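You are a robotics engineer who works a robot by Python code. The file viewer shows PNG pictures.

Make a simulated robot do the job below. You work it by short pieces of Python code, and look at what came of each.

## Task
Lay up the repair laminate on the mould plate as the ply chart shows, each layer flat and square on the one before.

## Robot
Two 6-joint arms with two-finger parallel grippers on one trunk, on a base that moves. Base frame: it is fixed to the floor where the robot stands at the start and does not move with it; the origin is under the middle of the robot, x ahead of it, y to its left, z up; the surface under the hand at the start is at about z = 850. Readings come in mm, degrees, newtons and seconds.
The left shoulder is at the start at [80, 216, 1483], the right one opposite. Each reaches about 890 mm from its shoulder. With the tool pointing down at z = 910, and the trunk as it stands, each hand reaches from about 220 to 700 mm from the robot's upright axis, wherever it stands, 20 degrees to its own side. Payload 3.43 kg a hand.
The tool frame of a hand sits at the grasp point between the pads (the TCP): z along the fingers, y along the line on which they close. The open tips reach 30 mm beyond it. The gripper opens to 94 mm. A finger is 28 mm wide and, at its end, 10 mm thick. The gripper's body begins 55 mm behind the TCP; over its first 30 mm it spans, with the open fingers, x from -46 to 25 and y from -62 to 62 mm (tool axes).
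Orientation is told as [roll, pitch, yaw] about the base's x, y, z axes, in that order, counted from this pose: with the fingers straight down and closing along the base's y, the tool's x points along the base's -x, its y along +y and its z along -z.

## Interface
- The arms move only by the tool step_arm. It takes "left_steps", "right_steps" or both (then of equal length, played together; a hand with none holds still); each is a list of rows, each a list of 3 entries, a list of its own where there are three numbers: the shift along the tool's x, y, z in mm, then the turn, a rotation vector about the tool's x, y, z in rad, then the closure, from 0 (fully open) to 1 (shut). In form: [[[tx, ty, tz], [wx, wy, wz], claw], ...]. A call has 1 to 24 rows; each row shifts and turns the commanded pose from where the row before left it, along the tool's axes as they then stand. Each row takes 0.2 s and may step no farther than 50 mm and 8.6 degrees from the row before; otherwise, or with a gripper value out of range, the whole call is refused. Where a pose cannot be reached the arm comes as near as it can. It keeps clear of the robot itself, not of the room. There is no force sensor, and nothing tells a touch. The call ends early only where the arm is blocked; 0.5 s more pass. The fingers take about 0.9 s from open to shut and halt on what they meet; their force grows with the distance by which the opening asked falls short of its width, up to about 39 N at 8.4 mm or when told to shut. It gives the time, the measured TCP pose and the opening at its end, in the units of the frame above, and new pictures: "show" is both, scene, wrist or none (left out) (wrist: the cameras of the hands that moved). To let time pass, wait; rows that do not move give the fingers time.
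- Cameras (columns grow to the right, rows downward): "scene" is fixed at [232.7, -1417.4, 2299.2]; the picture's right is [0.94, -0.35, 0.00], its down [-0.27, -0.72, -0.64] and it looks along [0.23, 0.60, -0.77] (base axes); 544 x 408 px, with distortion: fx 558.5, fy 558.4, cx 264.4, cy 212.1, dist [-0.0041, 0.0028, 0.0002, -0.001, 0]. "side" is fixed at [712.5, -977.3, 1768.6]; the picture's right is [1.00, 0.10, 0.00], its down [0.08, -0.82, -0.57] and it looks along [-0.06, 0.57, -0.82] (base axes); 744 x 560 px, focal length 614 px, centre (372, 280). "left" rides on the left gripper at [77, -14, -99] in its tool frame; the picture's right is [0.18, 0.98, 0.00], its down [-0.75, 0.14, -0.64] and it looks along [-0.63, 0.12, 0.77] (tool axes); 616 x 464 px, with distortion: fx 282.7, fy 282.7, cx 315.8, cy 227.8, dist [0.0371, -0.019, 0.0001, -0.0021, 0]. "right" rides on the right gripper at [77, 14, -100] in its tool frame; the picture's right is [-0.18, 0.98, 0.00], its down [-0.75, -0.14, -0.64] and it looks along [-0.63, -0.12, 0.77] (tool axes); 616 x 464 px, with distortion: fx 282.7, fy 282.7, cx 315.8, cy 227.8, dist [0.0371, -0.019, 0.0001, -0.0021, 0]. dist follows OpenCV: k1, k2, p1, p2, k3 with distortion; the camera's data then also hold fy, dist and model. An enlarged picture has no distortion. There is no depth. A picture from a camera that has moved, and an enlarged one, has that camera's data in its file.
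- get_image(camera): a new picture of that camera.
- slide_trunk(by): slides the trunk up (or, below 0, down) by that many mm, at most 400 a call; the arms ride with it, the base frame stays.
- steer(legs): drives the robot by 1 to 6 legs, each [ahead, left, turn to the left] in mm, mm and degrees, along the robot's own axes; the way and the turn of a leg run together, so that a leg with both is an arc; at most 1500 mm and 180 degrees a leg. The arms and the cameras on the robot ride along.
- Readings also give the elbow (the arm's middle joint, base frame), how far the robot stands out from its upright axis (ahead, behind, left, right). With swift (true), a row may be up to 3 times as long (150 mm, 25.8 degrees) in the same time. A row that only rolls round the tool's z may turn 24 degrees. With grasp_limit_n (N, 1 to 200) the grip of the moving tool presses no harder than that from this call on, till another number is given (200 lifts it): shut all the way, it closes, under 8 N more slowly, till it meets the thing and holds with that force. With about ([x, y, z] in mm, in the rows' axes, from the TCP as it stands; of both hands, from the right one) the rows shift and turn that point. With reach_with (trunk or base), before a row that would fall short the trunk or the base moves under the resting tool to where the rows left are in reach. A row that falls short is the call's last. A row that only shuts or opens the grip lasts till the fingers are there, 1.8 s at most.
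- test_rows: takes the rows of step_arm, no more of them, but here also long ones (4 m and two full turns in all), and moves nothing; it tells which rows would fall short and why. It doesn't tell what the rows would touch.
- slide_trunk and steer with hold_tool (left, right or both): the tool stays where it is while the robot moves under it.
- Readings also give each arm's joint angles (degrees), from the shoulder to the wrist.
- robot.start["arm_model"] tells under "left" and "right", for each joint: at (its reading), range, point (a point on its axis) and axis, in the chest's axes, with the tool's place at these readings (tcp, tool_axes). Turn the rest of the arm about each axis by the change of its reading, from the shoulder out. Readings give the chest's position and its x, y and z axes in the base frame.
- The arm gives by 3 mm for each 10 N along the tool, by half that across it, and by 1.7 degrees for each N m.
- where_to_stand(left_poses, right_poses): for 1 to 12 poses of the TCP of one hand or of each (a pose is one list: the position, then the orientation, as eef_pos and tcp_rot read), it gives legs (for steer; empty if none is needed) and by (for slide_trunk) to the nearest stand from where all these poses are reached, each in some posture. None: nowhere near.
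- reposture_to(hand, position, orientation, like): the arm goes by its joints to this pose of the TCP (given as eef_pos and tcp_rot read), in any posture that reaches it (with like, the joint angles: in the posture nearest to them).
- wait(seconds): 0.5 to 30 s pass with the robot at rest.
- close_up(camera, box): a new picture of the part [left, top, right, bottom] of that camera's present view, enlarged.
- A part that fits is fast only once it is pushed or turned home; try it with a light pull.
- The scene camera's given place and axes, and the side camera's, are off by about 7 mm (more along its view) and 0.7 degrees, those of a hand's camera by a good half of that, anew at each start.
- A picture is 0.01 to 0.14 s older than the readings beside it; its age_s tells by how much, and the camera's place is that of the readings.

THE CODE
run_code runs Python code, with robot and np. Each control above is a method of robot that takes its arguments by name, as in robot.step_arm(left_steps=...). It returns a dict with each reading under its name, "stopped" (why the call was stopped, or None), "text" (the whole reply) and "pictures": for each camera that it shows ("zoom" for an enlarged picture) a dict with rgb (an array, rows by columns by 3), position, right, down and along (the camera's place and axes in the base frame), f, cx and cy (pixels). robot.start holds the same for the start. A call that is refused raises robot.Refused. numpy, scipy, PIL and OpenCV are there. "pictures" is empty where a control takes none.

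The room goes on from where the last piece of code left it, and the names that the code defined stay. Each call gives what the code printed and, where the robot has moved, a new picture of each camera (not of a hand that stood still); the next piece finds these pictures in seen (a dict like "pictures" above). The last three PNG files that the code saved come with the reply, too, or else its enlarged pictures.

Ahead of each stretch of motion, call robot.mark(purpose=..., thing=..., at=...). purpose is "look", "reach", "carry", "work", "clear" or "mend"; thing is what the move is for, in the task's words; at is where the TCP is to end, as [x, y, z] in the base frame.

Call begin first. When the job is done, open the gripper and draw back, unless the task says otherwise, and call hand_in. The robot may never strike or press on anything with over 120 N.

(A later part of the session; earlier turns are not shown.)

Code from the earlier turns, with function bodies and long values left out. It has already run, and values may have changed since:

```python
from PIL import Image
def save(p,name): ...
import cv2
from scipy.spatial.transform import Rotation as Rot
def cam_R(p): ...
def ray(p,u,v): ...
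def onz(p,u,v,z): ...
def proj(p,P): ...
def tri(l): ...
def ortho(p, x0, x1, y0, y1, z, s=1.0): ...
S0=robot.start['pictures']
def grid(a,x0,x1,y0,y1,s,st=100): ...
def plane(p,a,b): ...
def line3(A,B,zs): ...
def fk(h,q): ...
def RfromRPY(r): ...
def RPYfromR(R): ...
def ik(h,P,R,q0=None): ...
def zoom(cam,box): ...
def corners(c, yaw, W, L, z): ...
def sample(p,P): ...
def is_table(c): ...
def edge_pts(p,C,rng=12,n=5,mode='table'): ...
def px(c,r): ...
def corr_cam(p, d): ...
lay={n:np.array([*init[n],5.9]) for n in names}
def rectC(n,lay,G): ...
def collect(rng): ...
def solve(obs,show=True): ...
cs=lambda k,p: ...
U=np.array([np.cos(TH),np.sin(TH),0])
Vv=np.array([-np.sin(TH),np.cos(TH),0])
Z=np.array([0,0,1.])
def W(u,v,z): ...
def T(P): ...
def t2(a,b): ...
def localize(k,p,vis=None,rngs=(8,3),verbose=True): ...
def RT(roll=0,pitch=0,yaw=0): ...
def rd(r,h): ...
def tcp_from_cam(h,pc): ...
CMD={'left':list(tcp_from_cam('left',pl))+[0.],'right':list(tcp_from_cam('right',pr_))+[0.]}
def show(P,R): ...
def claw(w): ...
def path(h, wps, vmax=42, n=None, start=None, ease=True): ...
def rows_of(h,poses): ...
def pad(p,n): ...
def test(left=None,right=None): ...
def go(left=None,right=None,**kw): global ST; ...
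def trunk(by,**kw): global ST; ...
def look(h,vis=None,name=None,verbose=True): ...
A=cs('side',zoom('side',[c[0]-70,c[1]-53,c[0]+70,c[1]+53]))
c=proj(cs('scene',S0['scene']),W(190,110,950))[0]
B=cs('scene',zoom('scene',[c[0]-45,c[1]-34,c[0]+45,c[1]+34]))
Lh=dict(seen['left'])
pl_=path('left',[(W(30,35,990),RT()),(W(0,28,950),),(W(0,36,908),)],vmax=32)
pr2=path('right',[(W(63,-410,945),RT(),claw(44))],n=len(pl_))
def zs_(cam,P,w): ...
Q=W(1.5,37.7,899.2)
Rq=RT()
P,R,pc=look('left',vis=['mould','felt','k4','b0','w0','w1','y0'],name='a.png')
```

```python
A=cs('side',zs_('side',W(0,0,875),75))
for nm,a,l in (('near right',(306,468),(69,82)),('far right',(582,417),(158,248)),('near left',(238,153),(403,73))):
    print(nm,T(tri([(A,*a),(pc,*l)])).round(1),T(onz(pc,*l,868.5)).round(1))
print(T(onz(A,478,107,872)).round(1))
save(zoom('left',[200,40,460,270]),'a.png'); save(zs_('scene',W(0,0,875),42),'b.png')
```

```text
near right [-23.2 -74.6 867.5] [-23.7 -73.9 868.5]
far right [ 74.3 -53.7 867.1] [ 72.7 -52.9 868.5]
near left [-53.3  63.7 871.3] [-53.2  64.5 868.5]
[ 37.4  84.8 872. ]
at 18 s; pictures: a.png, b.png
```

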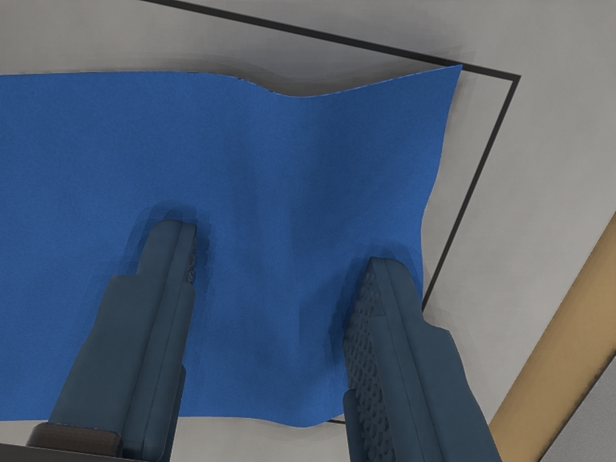

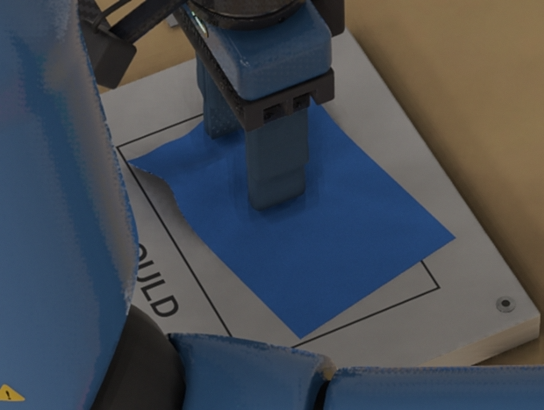

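```python
robot.mark(purpose='mend',thing='blue release cloth',at=[float(x) for x in W(-1.5,32.8,899.5)])
Q0=CMD['left'][0]; Q=Q0+(W(-1.5,32.8,0)-W(2.3,37.0,0))-0.3*Z
go(left=path('left',[(Q,RT(0,0,-12.1),claw(47))],n=5)+[(Q,RT(0,0,-12.1),claw(51))]*2)
P,R,pc=look('left',vis=['mould','felt','k4','b0','w0','w1','y0'],name='a.png')
save(zs_('side',W(0,0,875),75),'b.png')
```

```text
left t 19.5 cmd [ -2.3  33.5 898.9] read uvz [5.00e-01 3.22e+01 9.01e+02] rpy [ -0.3   -0.1  -12.15] w 50.8 q [-39.0, -10.5, 0.0, 104.8, 0.2, -94.1, 27.2] trunk 26.0
left 39 shift [ 0.1 -1.3 -1.7] rot [ 0.14  0.01 -0.04]
left by camera uvz [-6.000e-01  3.240e+01  8.998e+02] rpy [ -0.08  -0.07 -12.06] | minus cmd [ 1.7 -1.1  0.9]
at 20 s; pictures: scene, left, side, a.png, b.png
```

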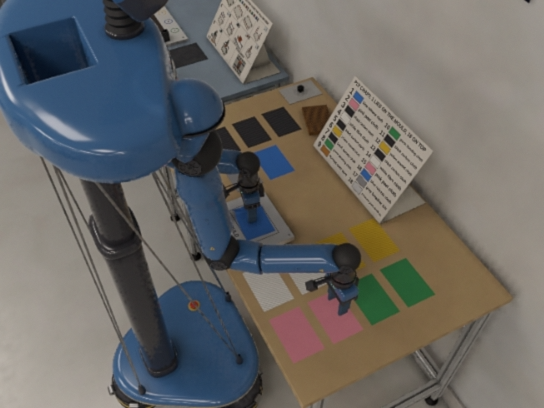

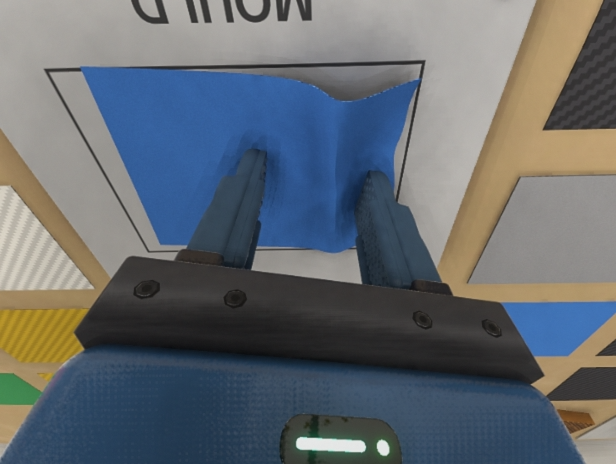

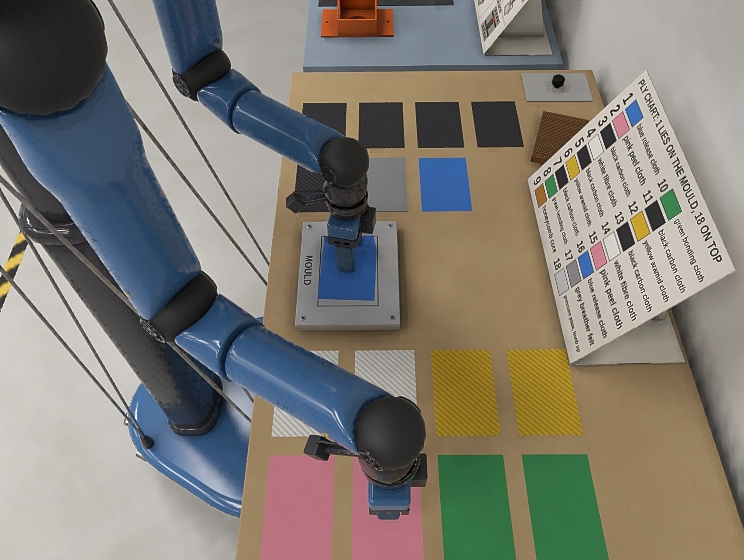

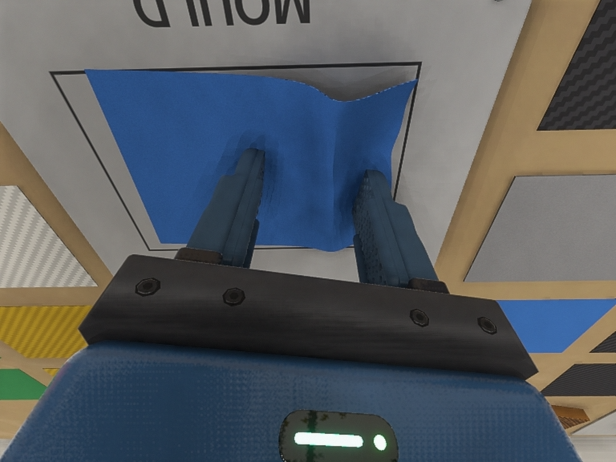

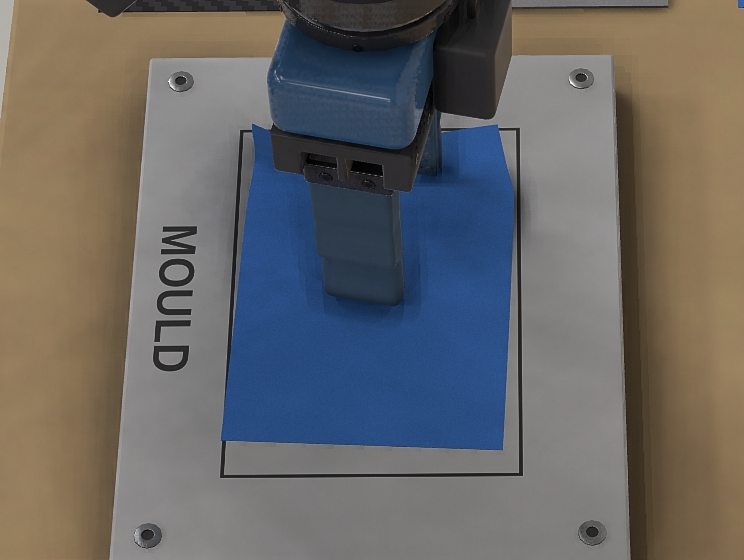

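```python
A=cs('side',zs_('side',W(0,0,875),75))
for nm,a,l in (('near right',(221,440),(86,70)),('far right',(503,450),(160,243)),('near left',(252,124),(417,80))):
    print(nm,T(tri([(A,*a),(pc,*l)])).round(1),T(onz(pc,*l,868.5)).round(1))
save(zoom('left',[290,60,440,260]),'a.png'); save(zs_('scene',W(0,20,875),30),'b.png'); save(zs_('side',W(0,40,875),45),'c.png')
```

```text
near right [-53.5 -62.3 867.1] [-53.5 -61.2 868.5]
far right [ 46.  -67.8 867.6] [ 45.  -67.2 868.5]
near left [-48.   75.1 874.9] [-46.4  77.2 868.5]
at 20 s; pictures: a.png, b.png, c.png
```

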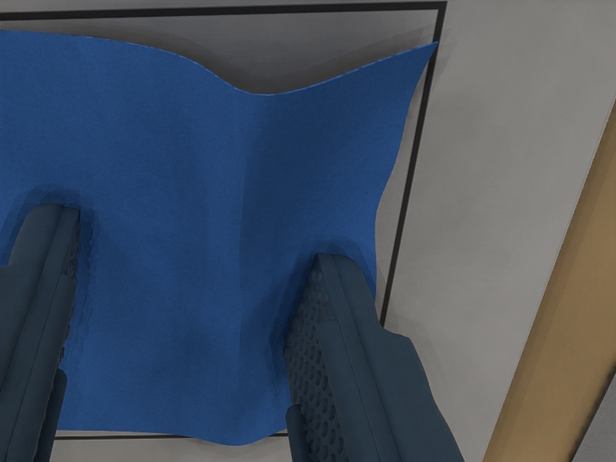

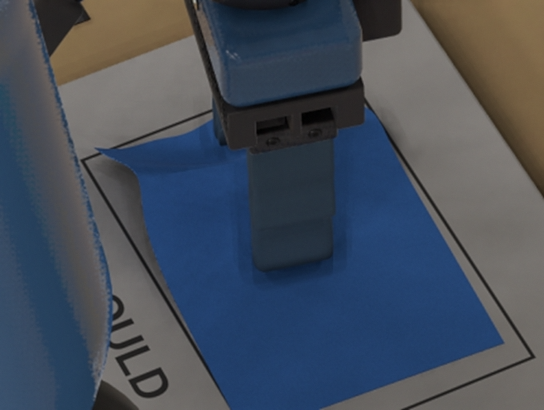

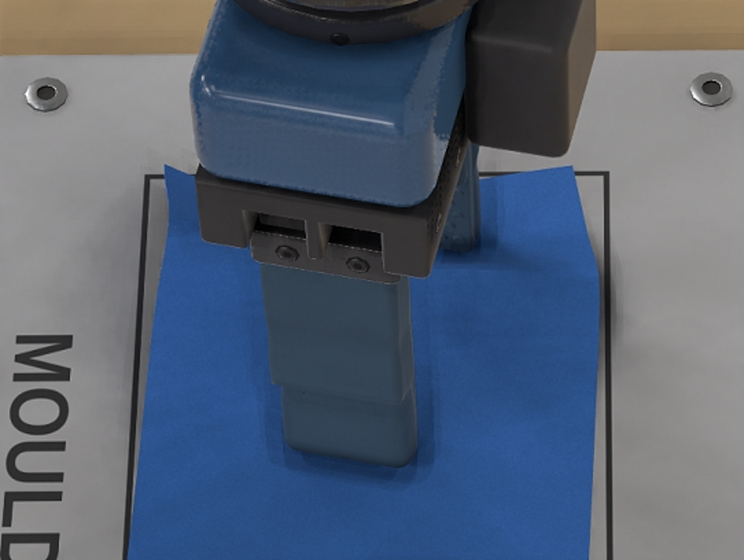

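```python
np.set_printoptions(suppress=True)
Q0=CMD['left'][0]-2*Z
ty=lambda yaw:(-np.sin(np.radians(yaw))*U+np.cos(np.radians(yaw))*Vv)
outer=Q0+30*ty(-12.1)
ps=[(Q0,RT(0,0,-12.1),claw(51))]
for s in (1/3,2/3,1,1):
    yaw=-12.1+2.7*s; w=51+11*s; ps.append((outer-1.5*s*U-(w/2+4.5)*ty(yaw),RT(0,0,yaw),claw(w)))
go(left=ps)
P,R,pc=look('left',vis=['mould','felt','k4','b0','w0','w1','y0'],name='a.png')
save(zs_('side',W(0,0,875),75),'b.png')
```

```text
left t 20.7 cmd [ -3.3  27.8 896.9] read uvz [  0.3  27.6 901.1] rpy [ 0.1  -0.3  -9.45] w 62.4 q [-40.1, -10.1, 0.0, 104.3, -0.1, -94.1, 30.8] trunk 26.0
left 42 shift [-2.8 -0.2 -2.1] rot [ 0.22 -0.02 -0.14]
left by camera uvz [ -1.7  27.3 899.7] rpy [ 0.08 -0.21 -9.52] | minus cmd [ 1.6 -0.5  2.8]
at 21 s; pictures: scene, left, side, a.png, b.png
```

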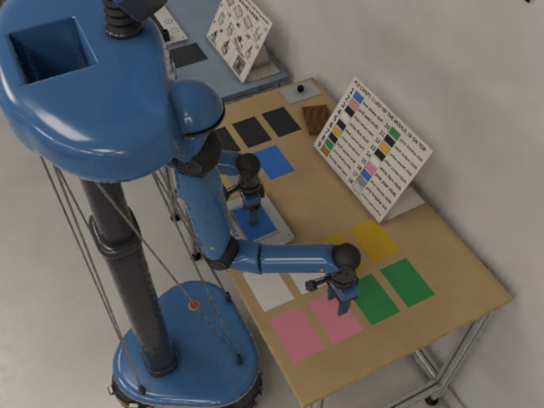

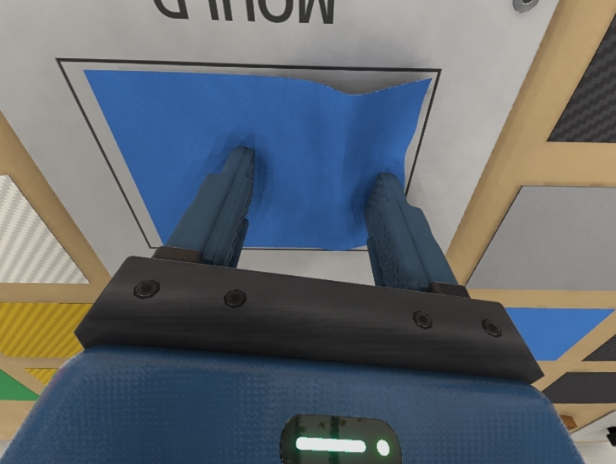

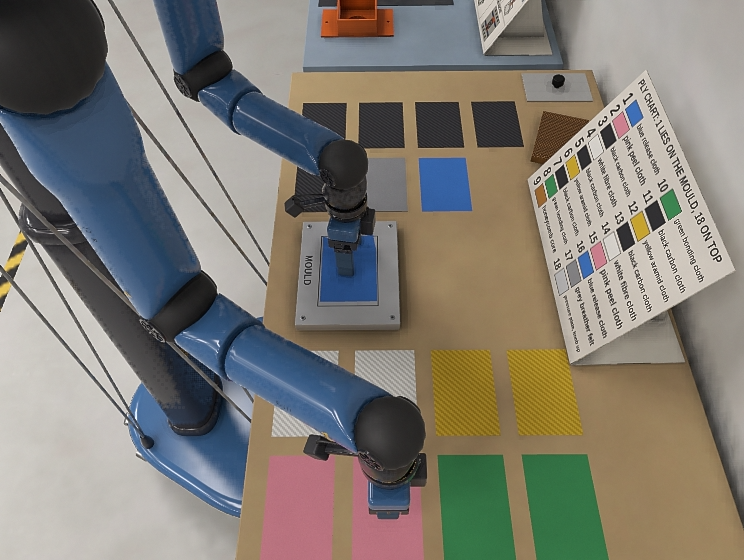

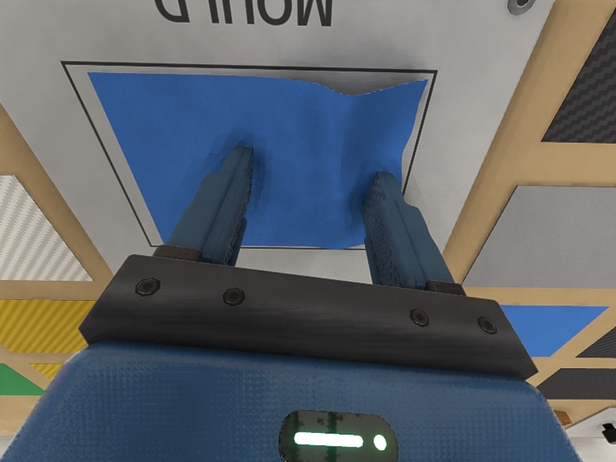

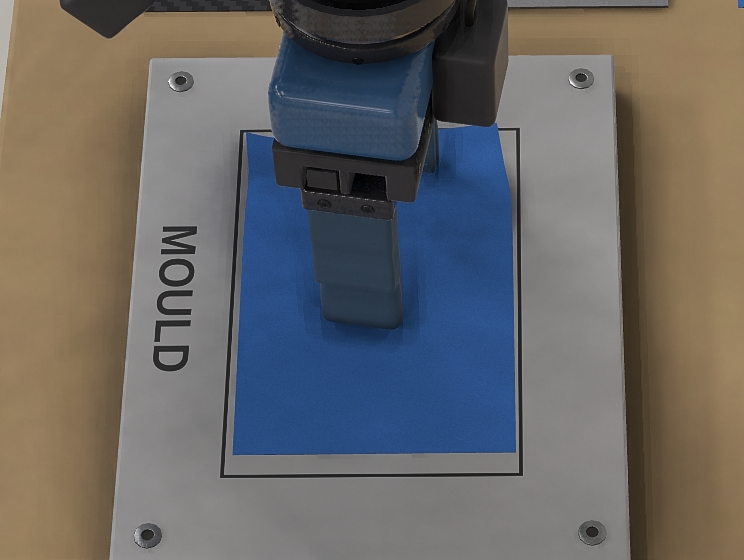

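```python
robot.mark(purpose='clear',thing='blue release cloth',at=[float(x) for x in W(-2,28,935)])
Q0,R_,c_=CMD['left']
go(left=[(Q0+Z*d,R_,c_) for d in (4,9,20,34,40)])
P,R,pc=look('left',vis=['mould','felt','k4','b0','w0','w1','y0'],name='a.png')
save(zs_('side',W(0,0,875),75),'b.png'); save(zs_('scene',W(0,0,875),42),'c.png')
```

```text
left t 22.0 cmd [ -3.3  27.8 936.9] read uvz [  0.7  25.9 937.1] rpy [-0.4  -0.1  -9.45] w 62.4 q [-40.2, -10.2, 0.0, 111.1, 0.3, -100.6, 31.0] trunk 26.0
left 51 shift [-2.1  0.1 -1.8] rot [ 0.18 -0.08 -0.08]
left by camera uvz [ -3.6  26.4 936.2] rpy [-0.33 -0.11 -9.44] | minus cmd [-0.3 -1.4 -0.7]
at 22 s; pictures: scene, left, side, a.png, b.png, c.png
```

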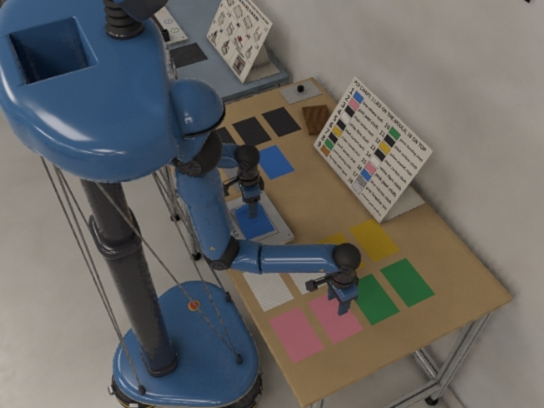

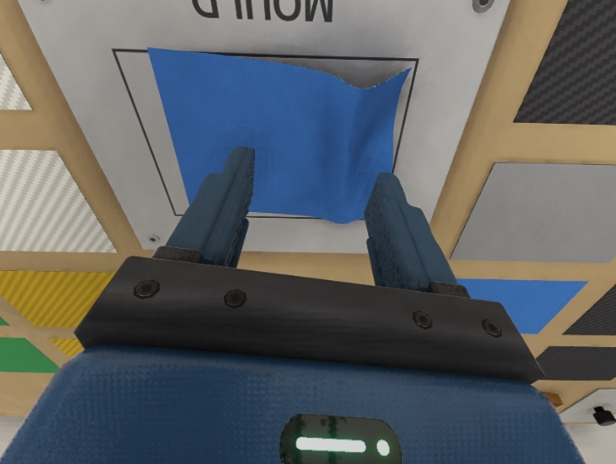

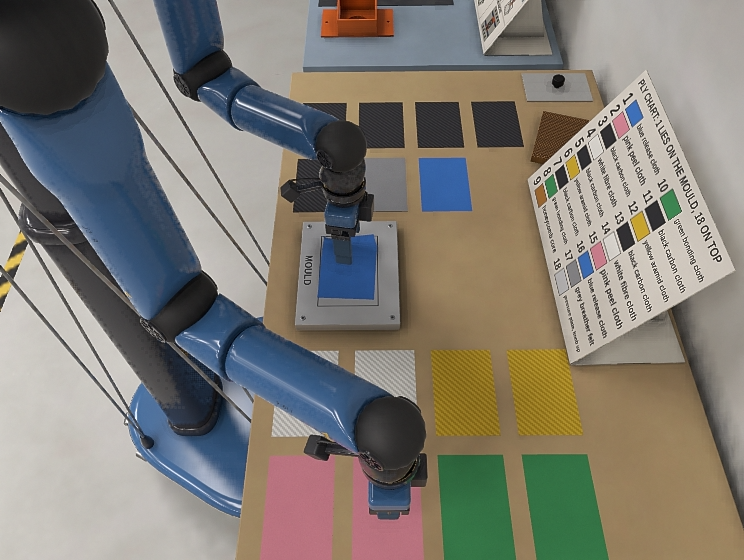

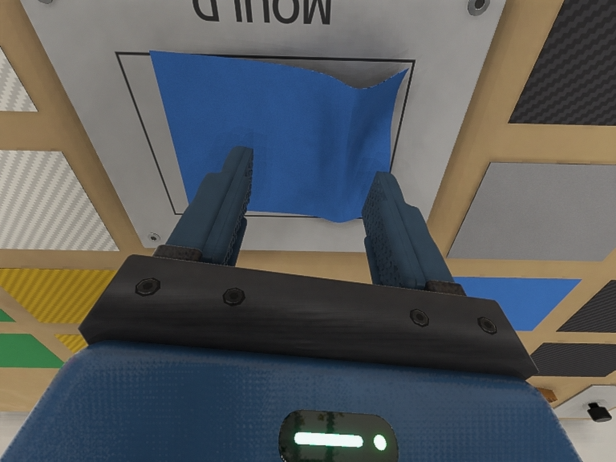

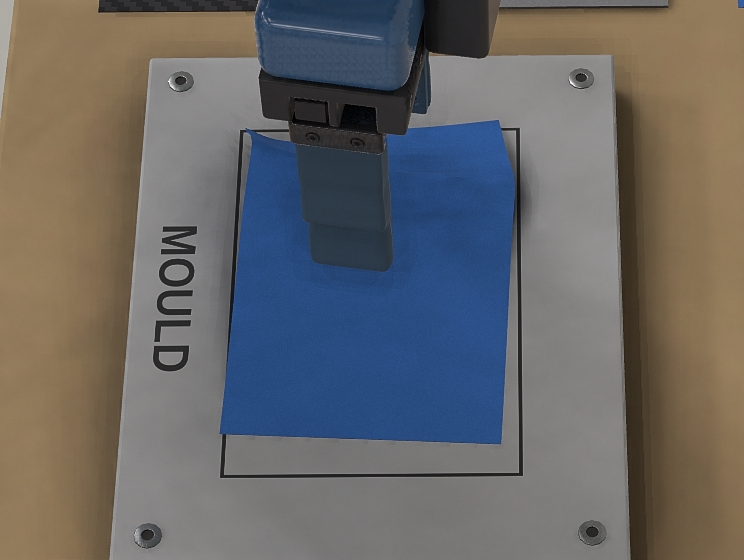

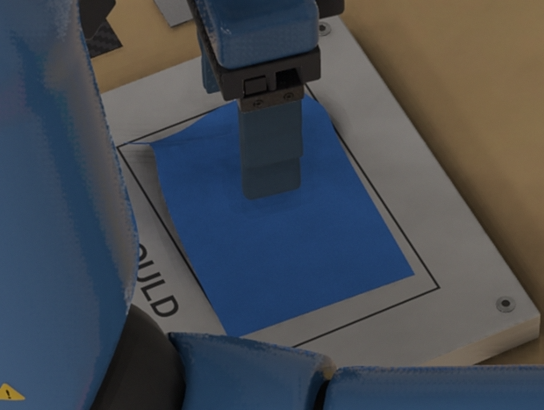

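```python
def enh(p,name,lo=1,hi=99):
    a=p['rgb'].astype(float); m=(a[...,2]>a[...,0]*1.8)
    g=cv2.GaussianBlur(a[...,2],(0,0),1.2); l,h=np.percentile(g[m],[lo,hi]); g=np.clip((g-l)/(h-l),0,1)*255
    o=a.copy(); o[m]=g[m][:,None]; Image.fromarray(o.astype('uint8')).save(name)
z1=zoom('left',[270,45,440,235]); enh(z1,'a.png')
z2=zs_('side',W(0,40,875),42); enh(z2,'b.png')
z3=zs_('scene',W(0,30,875),28); enh(z3,'c.png')
```

```text
at 22 s; pictures: a.png, b.png, c.png
```

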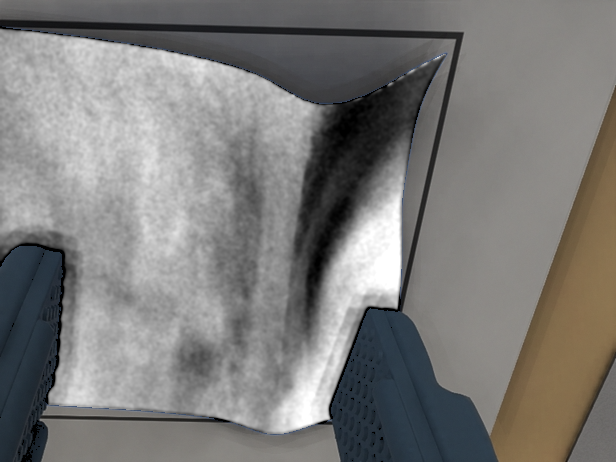

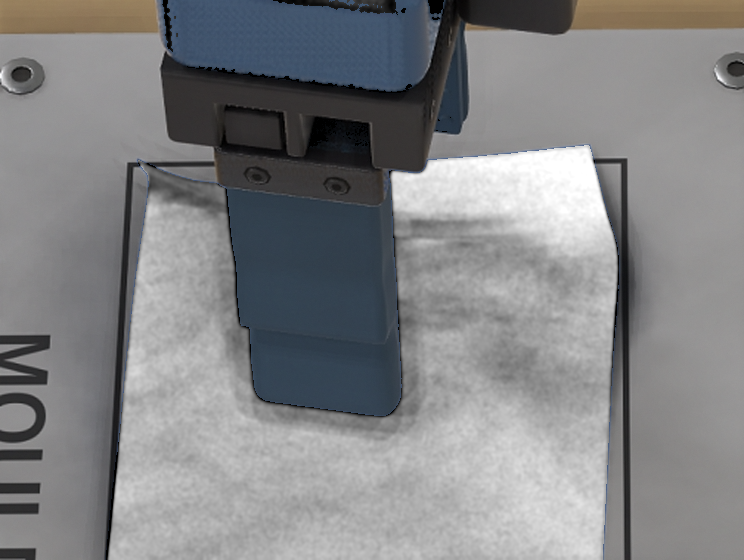

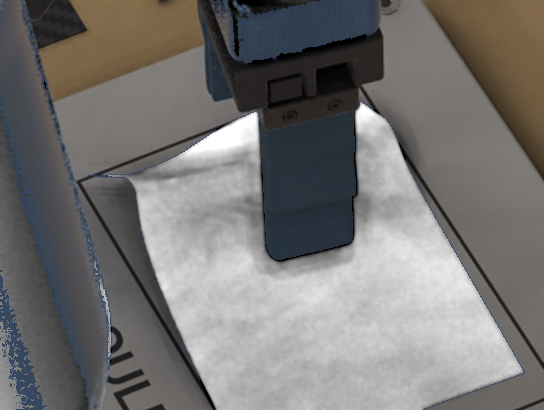

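```python
def with_pose(p,pc):
    q=dict(p)
    for k in ('position','right','down','along'): q[k]=pc[k]
    return q
H=with_pose(z1,pc); A=cs('side',z2); B=cs('scene',z3)
for z in (868,873,878,883):
    print(z,'side',T(onz(A,400,228,z)).round(),T(onz(A,510,228,z)).round(),'hand',T(onz(H,305,290,z)).round(),T(onz(H,292,350,z)).round(),'scene',T(onz(B,250,160,z)).round())
print('near apex',T(tri([(H,325,104),(B,135,176)])).round(1),'far apex',T(tri([(H,278,434),(A,616,245)])).round(1),'near corner',T(tri([(H,445,54),(A,139,158),(B,88,177)])).round(1),'far corner',T(tri([(A,590,146),(B,358,102)])).round(1))
print('left edge mid',T(onz(H,401,300,868)).round(1))
```

```text
868 side [  5.  59. 868.] [ 28.  59. 868.] hand [  7.  51. 868.] [ 26.  49. 868.] scene [  4.  59. 868.]
873 side [  5.  55. 873.] [ 28.  55. 873.] hand [  5.  50. 873.] [ 23.  49. 873.] scene [  2.  55. 873.]
878 side [  6.  52. 878.] [ 29.  51. 878.] hand [  2.  49. 878.] [ 20.  48. 878.] scene [  0.  52. 878.]
883 side [  6.  48. 883.] [ 29.  47. 883.] hand [ -0.  49. 883.] [ 17.  47. 883.] scene [ -1.  48. 883.]
near apex [-45.4  45.5 900.6] far apex [ 50.3  47.1 876.7] near corner [-50.3  73.3 874.1] far corner [ 44.9  62.1 882.5]
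left edge mid [  9.6  77.  868. ]
at 22 s; pictures: none, as the robot has not moved
```

```python
robot.mark(purpose='mend',thing='blue release cloth',at=[float(x) for x in W(2,34,899.7)])
CMD['left'][0]=P.copy(); CMD['left'][1]=R.copy()
ps=path('left',[(W(2,49,920),RT(),claw(22)),(W(2,49,902),)],n=5)+[(W(2,49,897),RT(),claw(22)),(W(2,49,893.5),RT(),claw(22))]
for s in np.linspace(0,1,7)[1:]: ps.append((W(2,49-14*s,893.5),RT(),claw(22+28*s)))
ps.append(ps[-1])
go(left=ps)
P,R,pc=look('left',vis=['mould','felt','k4','b0','w0','w1','y0'],name='a.png')
save(zs_('side',W(0,0,875),75),'b.png'); enh(zoom('left',[230,45,450,245]),'c.png')
```

```text
left t 24.9 cmd [  2.   35.  893.5] read uvz [  6.2  34.5 900.7] rpy [0.   0.   0.25] w 49.7 q [-38.2, -10.0, 0.0, 104.3, 0.0, -94.3, 38.6] trunk 26.0
left 31 shift [-2.2 -1.9 -1.7] rot [ 0.21 -0.08 -0.01]
left by camera uvz [  3.4  34.4 899.7] rpy [ 0.16 -0.14  0.27] | minus cmd [ 1.4 -0.6  6.2]
at 25 s; pictures: scene, left, side, a.png, b.png, c.png
```

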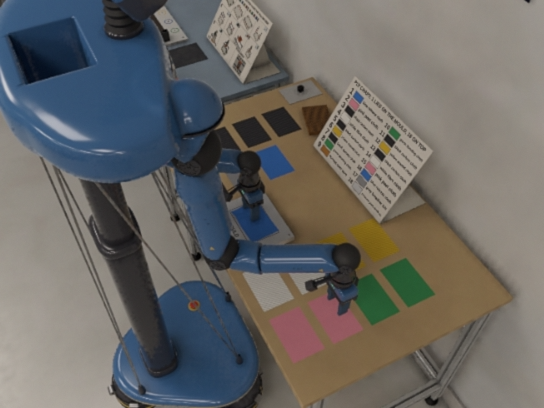

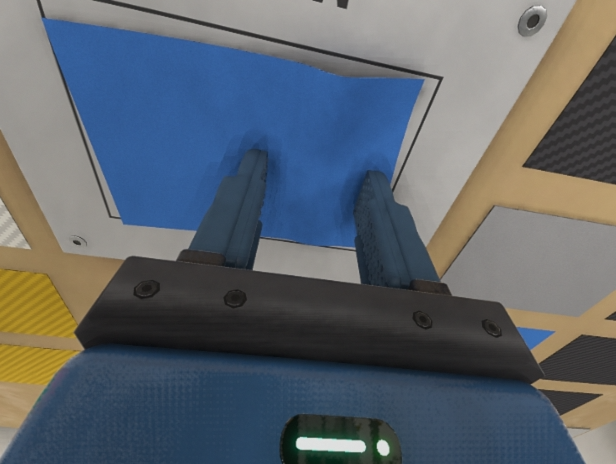

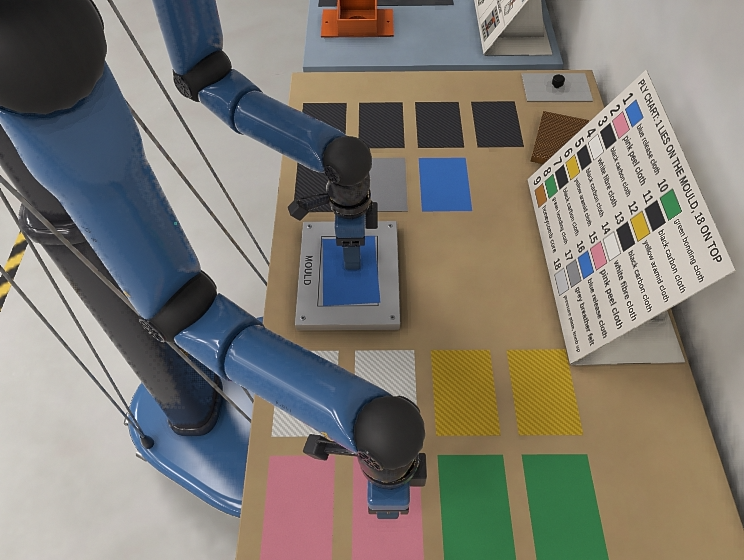

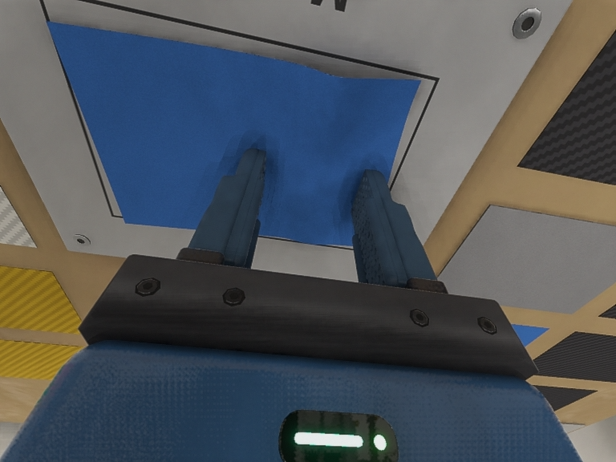

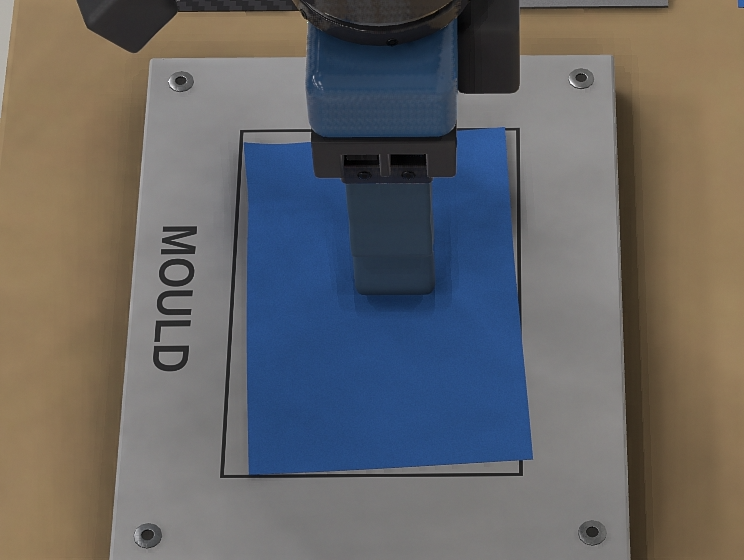

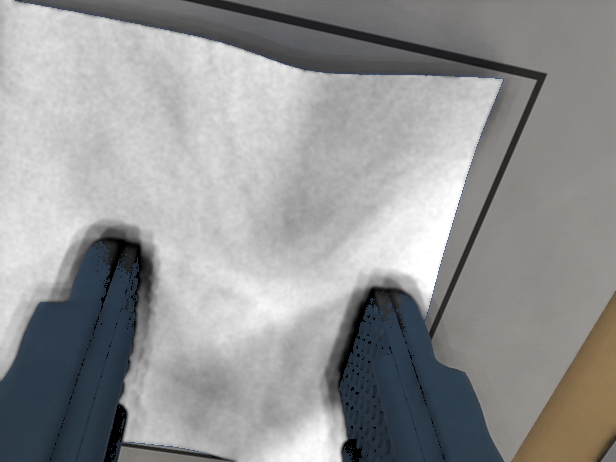

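```python
A=cs('side',zs_('side',W(0,0,875),75))
cr=np.array([T(onz(A,*a,867.5))[:2] for a in((249,474),(532,459),(504,127),(244,142))]); print(cr.round(1))
def fit_rect(cr):
    ref=np.array([(-50,-75),(50,-75),(50,75),(-50,75.)]); c=cr.mean(0); d=cr-c
    return c,np.degrees(np.arctan2((ref[:,0]*d[:,1]-ref[:,1]*d[:,0]).sum(),(ref*d).sum()))
c,a=fit_rect(cr); print(c,a)
def slide_to_square(h,P,c,a,cw=None):
    t=T(P)[:2]-c; b=np.radians(-a); t2=np.array([[np.cos(b),-np.sin(b)],[np.sin(b),np.cos(b)]])@t
    return CMD[h][0]+W(*t2,0)-W(*T(P)[:2],0), Rot.from_euler('z',b).as_matrix()@CMD[h][1]
Q,Rq=slide_to_square('left',P,c,a); c_=CMD['left'][2]
ps=path('left',[(Q+2*Z,Rq)],n=3); ps+=[(Q+Z*d,Rq,c_) for d in (2,6,11,22,36,44)]
go(left=ps)
P,R,pc=look('left',vis=['mould','felt','k4','b0','w0','w1','y0'],name='a.png')
save(zs_('side',W(0,0,875),75),'b.png'); save(zs_('scene',W(0,0,875),42),'c.png')
```

```text
[[-43.1 -76.9]
 [ 56.4 -71.4]
 [ 47.2  78.6]
 [-51.5  72.2]]
[2.25966087 0.60754505] 3.381075274316785
left t 27.2 cmd [  1.7  34.3 937.5] read uvz [  5.   36.2 937. ] rpy [-0.1  -0.4  -3.05] w 50.2 q [-38.2, -10.4, 0.0, 111.3, -0.1, -100.7, 35.3] trunk 26.0
left 42 shift [-3.1 -0.9 -2.3] rot [ 0.38 -0.   -0.04]
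left by camera uvz [  2.8  35.8 936.8] rpy [ 0.1  -0.27 -3.05] | minus cmd [ 1.1  1.5 -0.7]
at 27 s; pictures: scene, left, side, a.png, b.png, c.png
```

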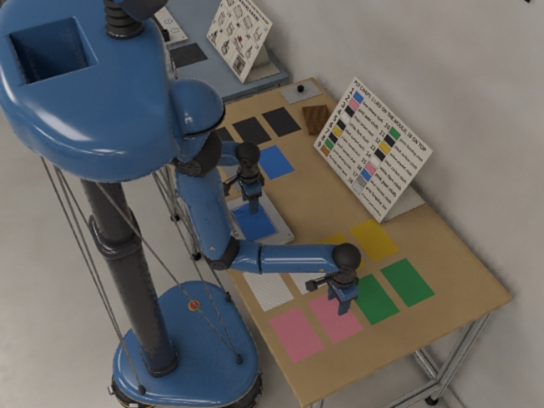

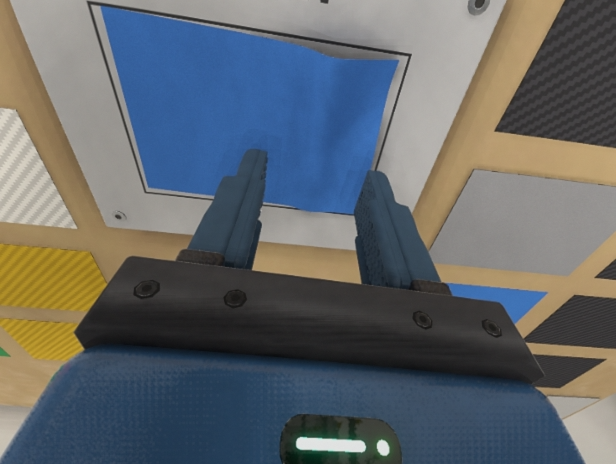

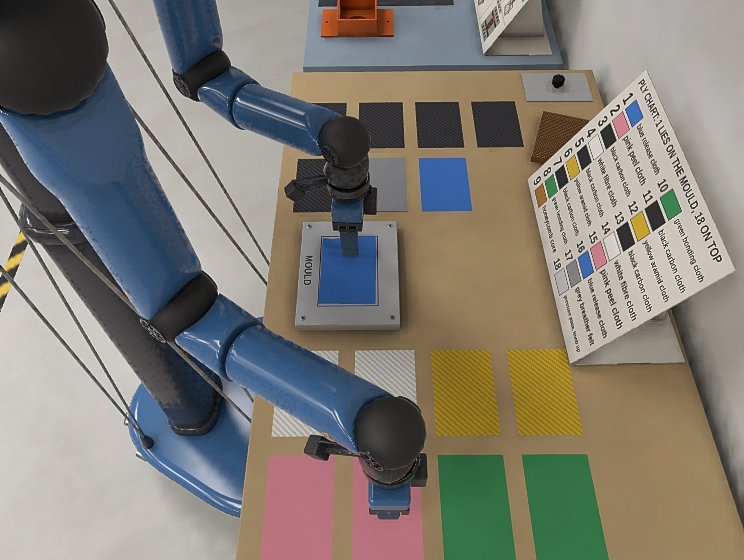

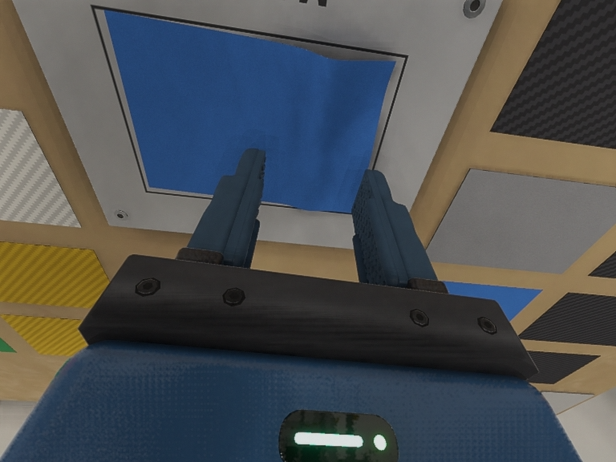

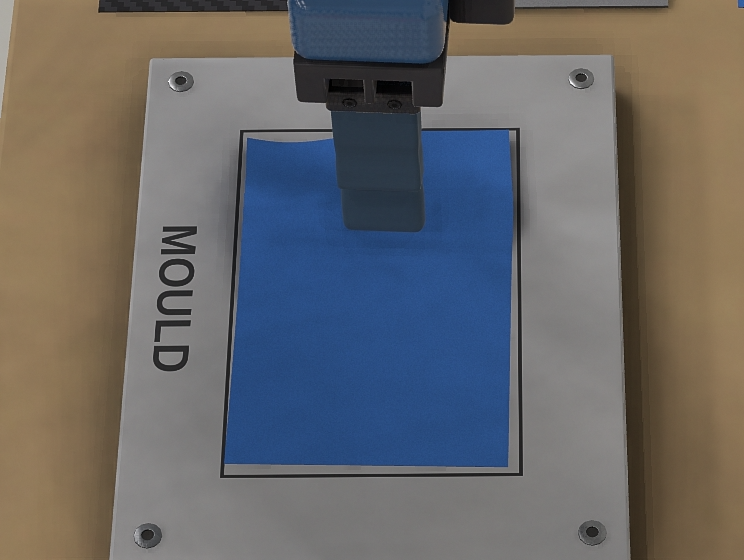

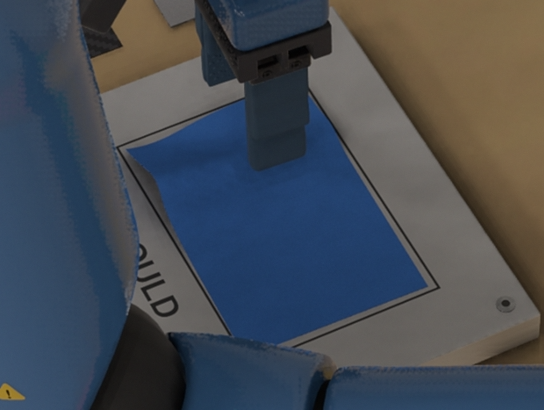

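```python
CMD['left'][0]=P.copy(); CMD['left'][1]=R.copy()
A=cs('side',zs_('side',W(0,0,875),75))
cr=np.array([T(onz(A,*a,867.5))[:2] for a in((225,464),(508,466),(509,130),(247,138))]); print(cr.round(1),fit_rect(cr))
del lay['b1']
P,R,pc=look('right',vis=['p0','p1','w1','w0','g0','y0']); CMD['right'][0]=P.copy(); CMD['right'][1]=R.copy()
robot.mark(purpose='reach',thing='pink peel cloth',at=[float(x) for x in W(63,-410.5,880)])
pl_=path('left',[(W(60,110,975),RT(),claw(75)),(W(300,400,965),RT(),claw(88))],vmax=46)
pr2=path('right',[(W(63,-410.5,920),RT(),claw(88)),(W(63,-410.5,890),)],n=len(pl_)-3); pr2+=path('right',[(W(63,-410.5,878),)],n=3,start=pr2[-1])
test(pl_,pr2); go(pl_,pr2)
P,R,pc=look('right',vis=['p0','p1','w1','w0','g0','y0'],name='a.png')
save(zs_('side',W(0,0,875),75),'b.png')
```

```text
[[-51.8 -72.7]
 [ 48.  -74.3]
 [ 49.1  77.1]
 [-50.4  74.1]] (array([-1.28313927,  1.06471147]), np.float64(-0.21116655319510022))
right 41 shift [-1.  -1.6  1.6] rot [-0.07 -0.08 -0.  ]
right by camera uvz [  64.1 -412.   943.5] rpy [ 0.17 -0.03 -0.03] | minus cmd [ 1.1 -2.  -1.5]
every row is in reach
left t 30.6 cmd [300. 400. 965.] read uvz [303.7 399.4 964.7] rpy [-0.1   0.3  -0.45] w 87.3 q [19.3, 35.6, 0.0, 53.9, 0.0, -89.8, -19.7] trunk 26.0
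right t 30.6 cmd [  63.  -410.5  878. ] read uvz [  66.7 -409.3  881.3] rpy [ 0.1  -0.1  -0.05] w 88.0 q [33.7, -0.9, 0.0, 91.4, 0.1, -90.5, -33.8] trunk 26.0
right 32 shift [-0.9 -1.8  1.5] rot [-0.11  0.   -0.03]
right by camera uvz [  64.2 -411.   882. ] rpy [-0.1  -0.13 -0.03] | minus cmd [ 1.2 -0.5  4. ]
at 31 s; pictures: scene, right, left, side, a.png, b.png
```

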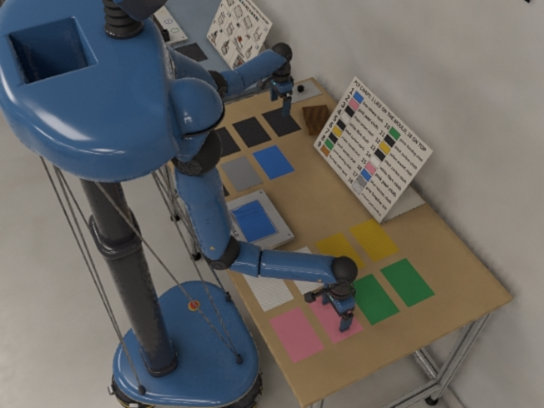

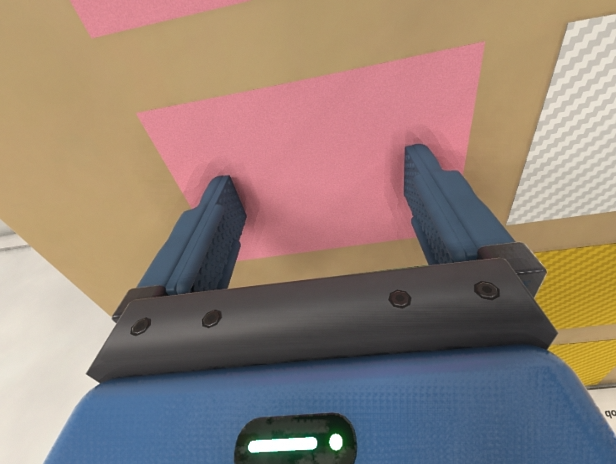

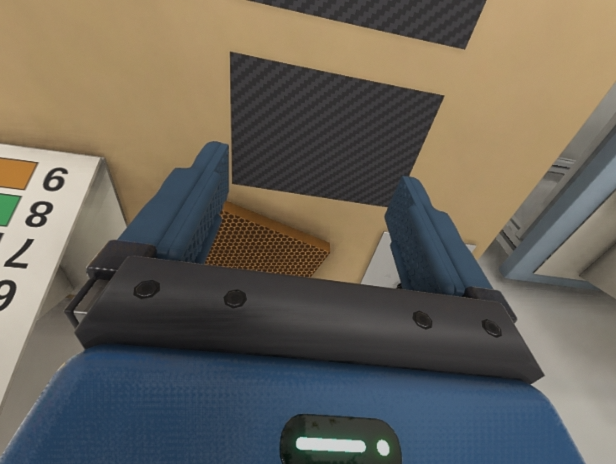

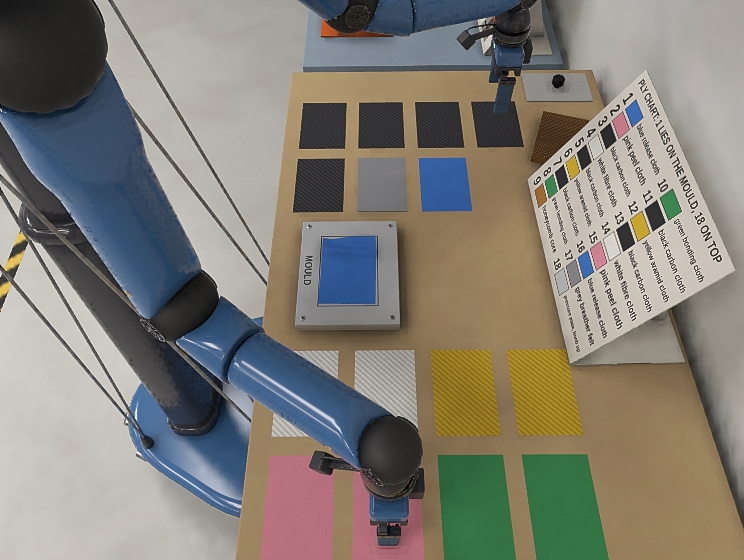

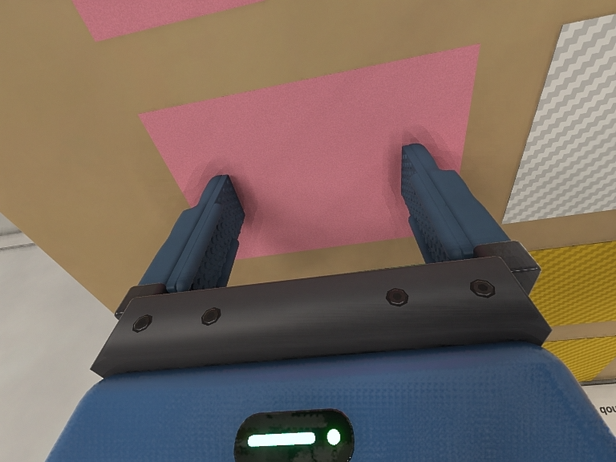

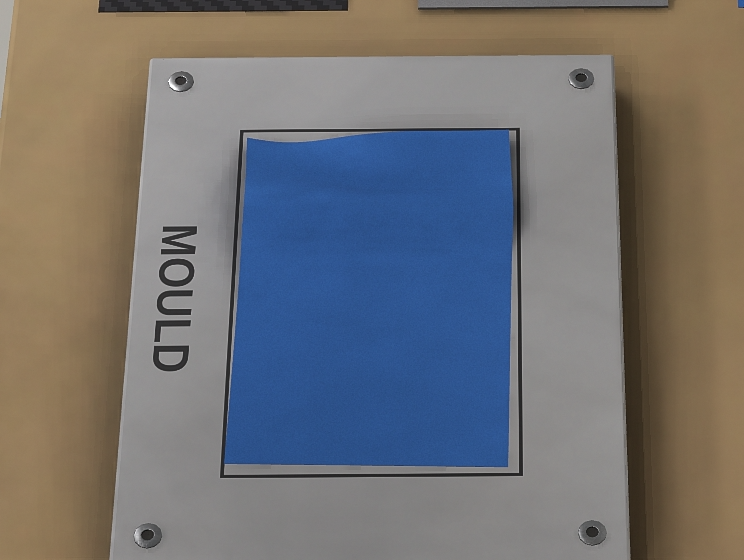

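```python
ZC={'left':880.0,'right':882.0}
Pc,Rc,_=CMD['right']
go(right=[(Pc+Z*dz,Rc,claw(w)) for dz,w in ((0.5,81),(1,73),(1.5,64),(2,55),(2.5,48),(2.5,48))])
save(zoom('right',[100,10,520,326]),'a.png'); save(zs_('side',W(63,-410,870),75),'b.png'); save(zs_('scene',W(63,-410,870),42),'c.png')
```

```text
right t 33.4 cmd [  63.  -410.5  880.5] read uvz [  64.3 -408.3  880.5] rpy [ 0.   -0.3  -0.25] w 47.9 q [33.6, -1.3, 0.0, 92.0, 0.2, -90.4, -33.7] trunk 26.0
at 33 s; pictures: scene, right, side, a.png, b.png, c.png
```

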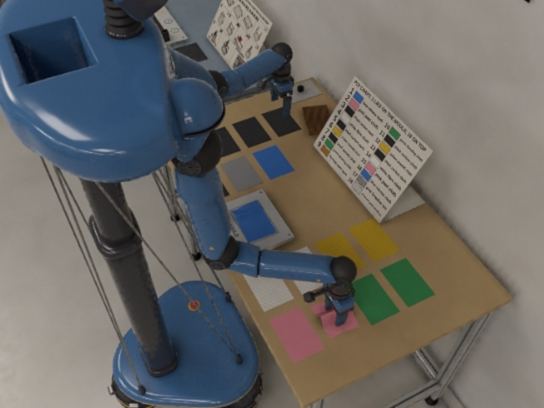

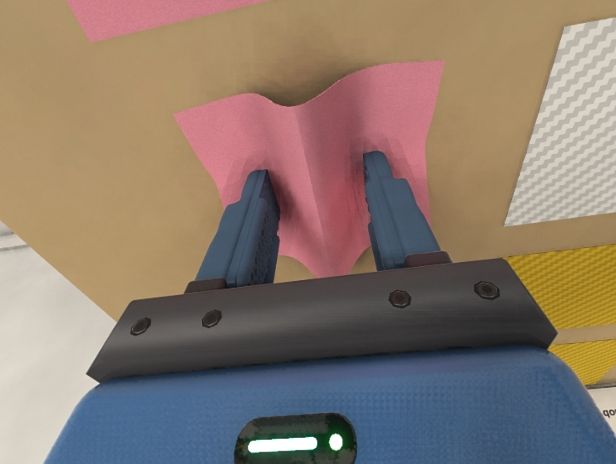

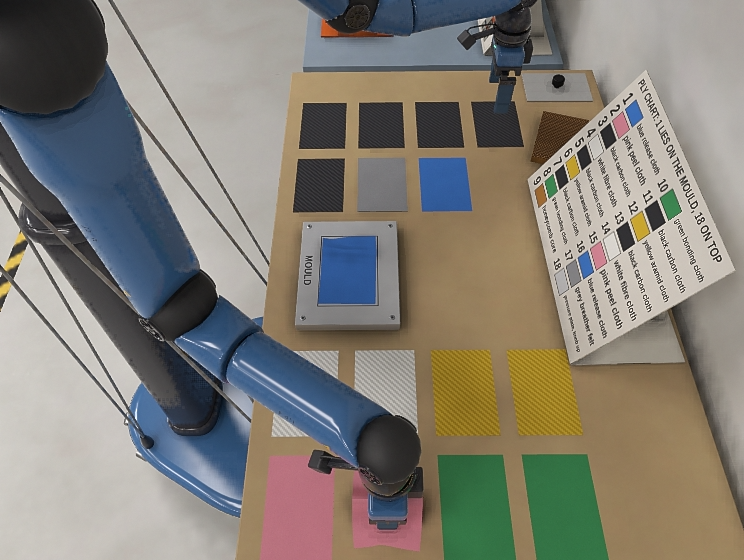

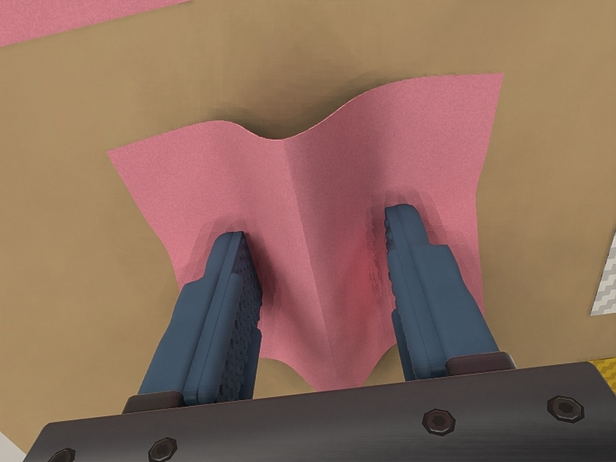

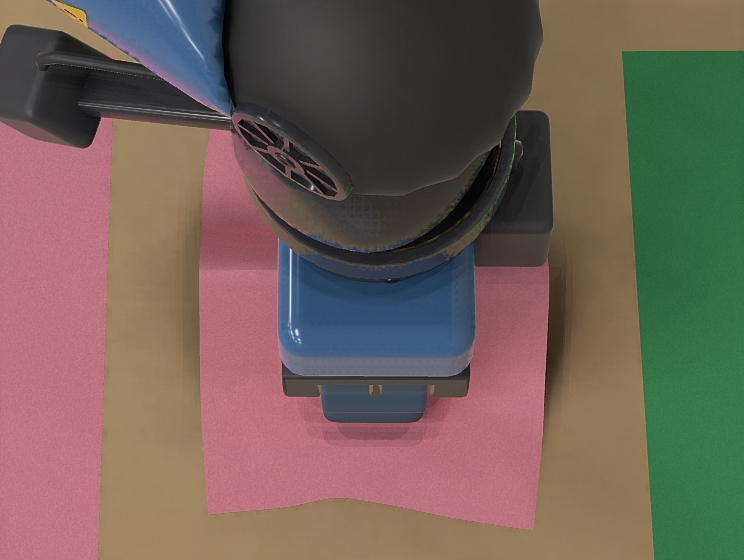

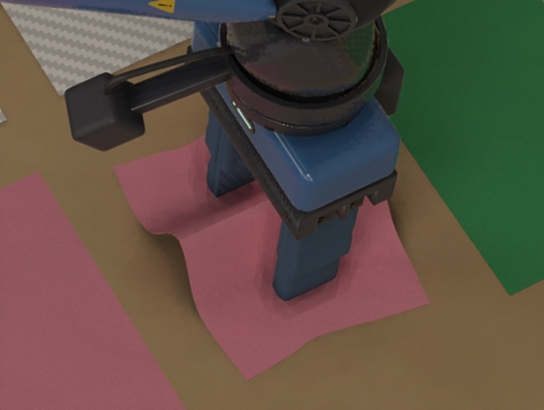

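```python
robot.mark(purpose='carry',thing='pink peel cloth',at=[float(x) for x in W(0,0,904)])
Pc,Rc,_=CMD['right']
go(right=[(Pc+Z*dz,Rc,claw(w)) for dz,w in ((0.5,38),(1,30),(2,24),(4,24),(10,24),(22,24),(36,24),(44,24))])
save(zoom('right',[100,10,520,326]),'a.png'); save(zs_('side',W(63,-410,890),75),'b.png'); save(zs_('scene',W(63,-410,890),42),'c.png')
```

```text
right t 36.3 cmd [  63.  -410.5  924.5] read uvz [  64.3 -408.6  924.3] rpy [-0.1  -0.2  -0.25] w 23.6 q [33.6, -1.7, 0.0, 100.1, 0.0, -98.2, -33.6] trunk 26.0
at 36 s; pictures: scene, right, side, a.png, b.png, c.png
```

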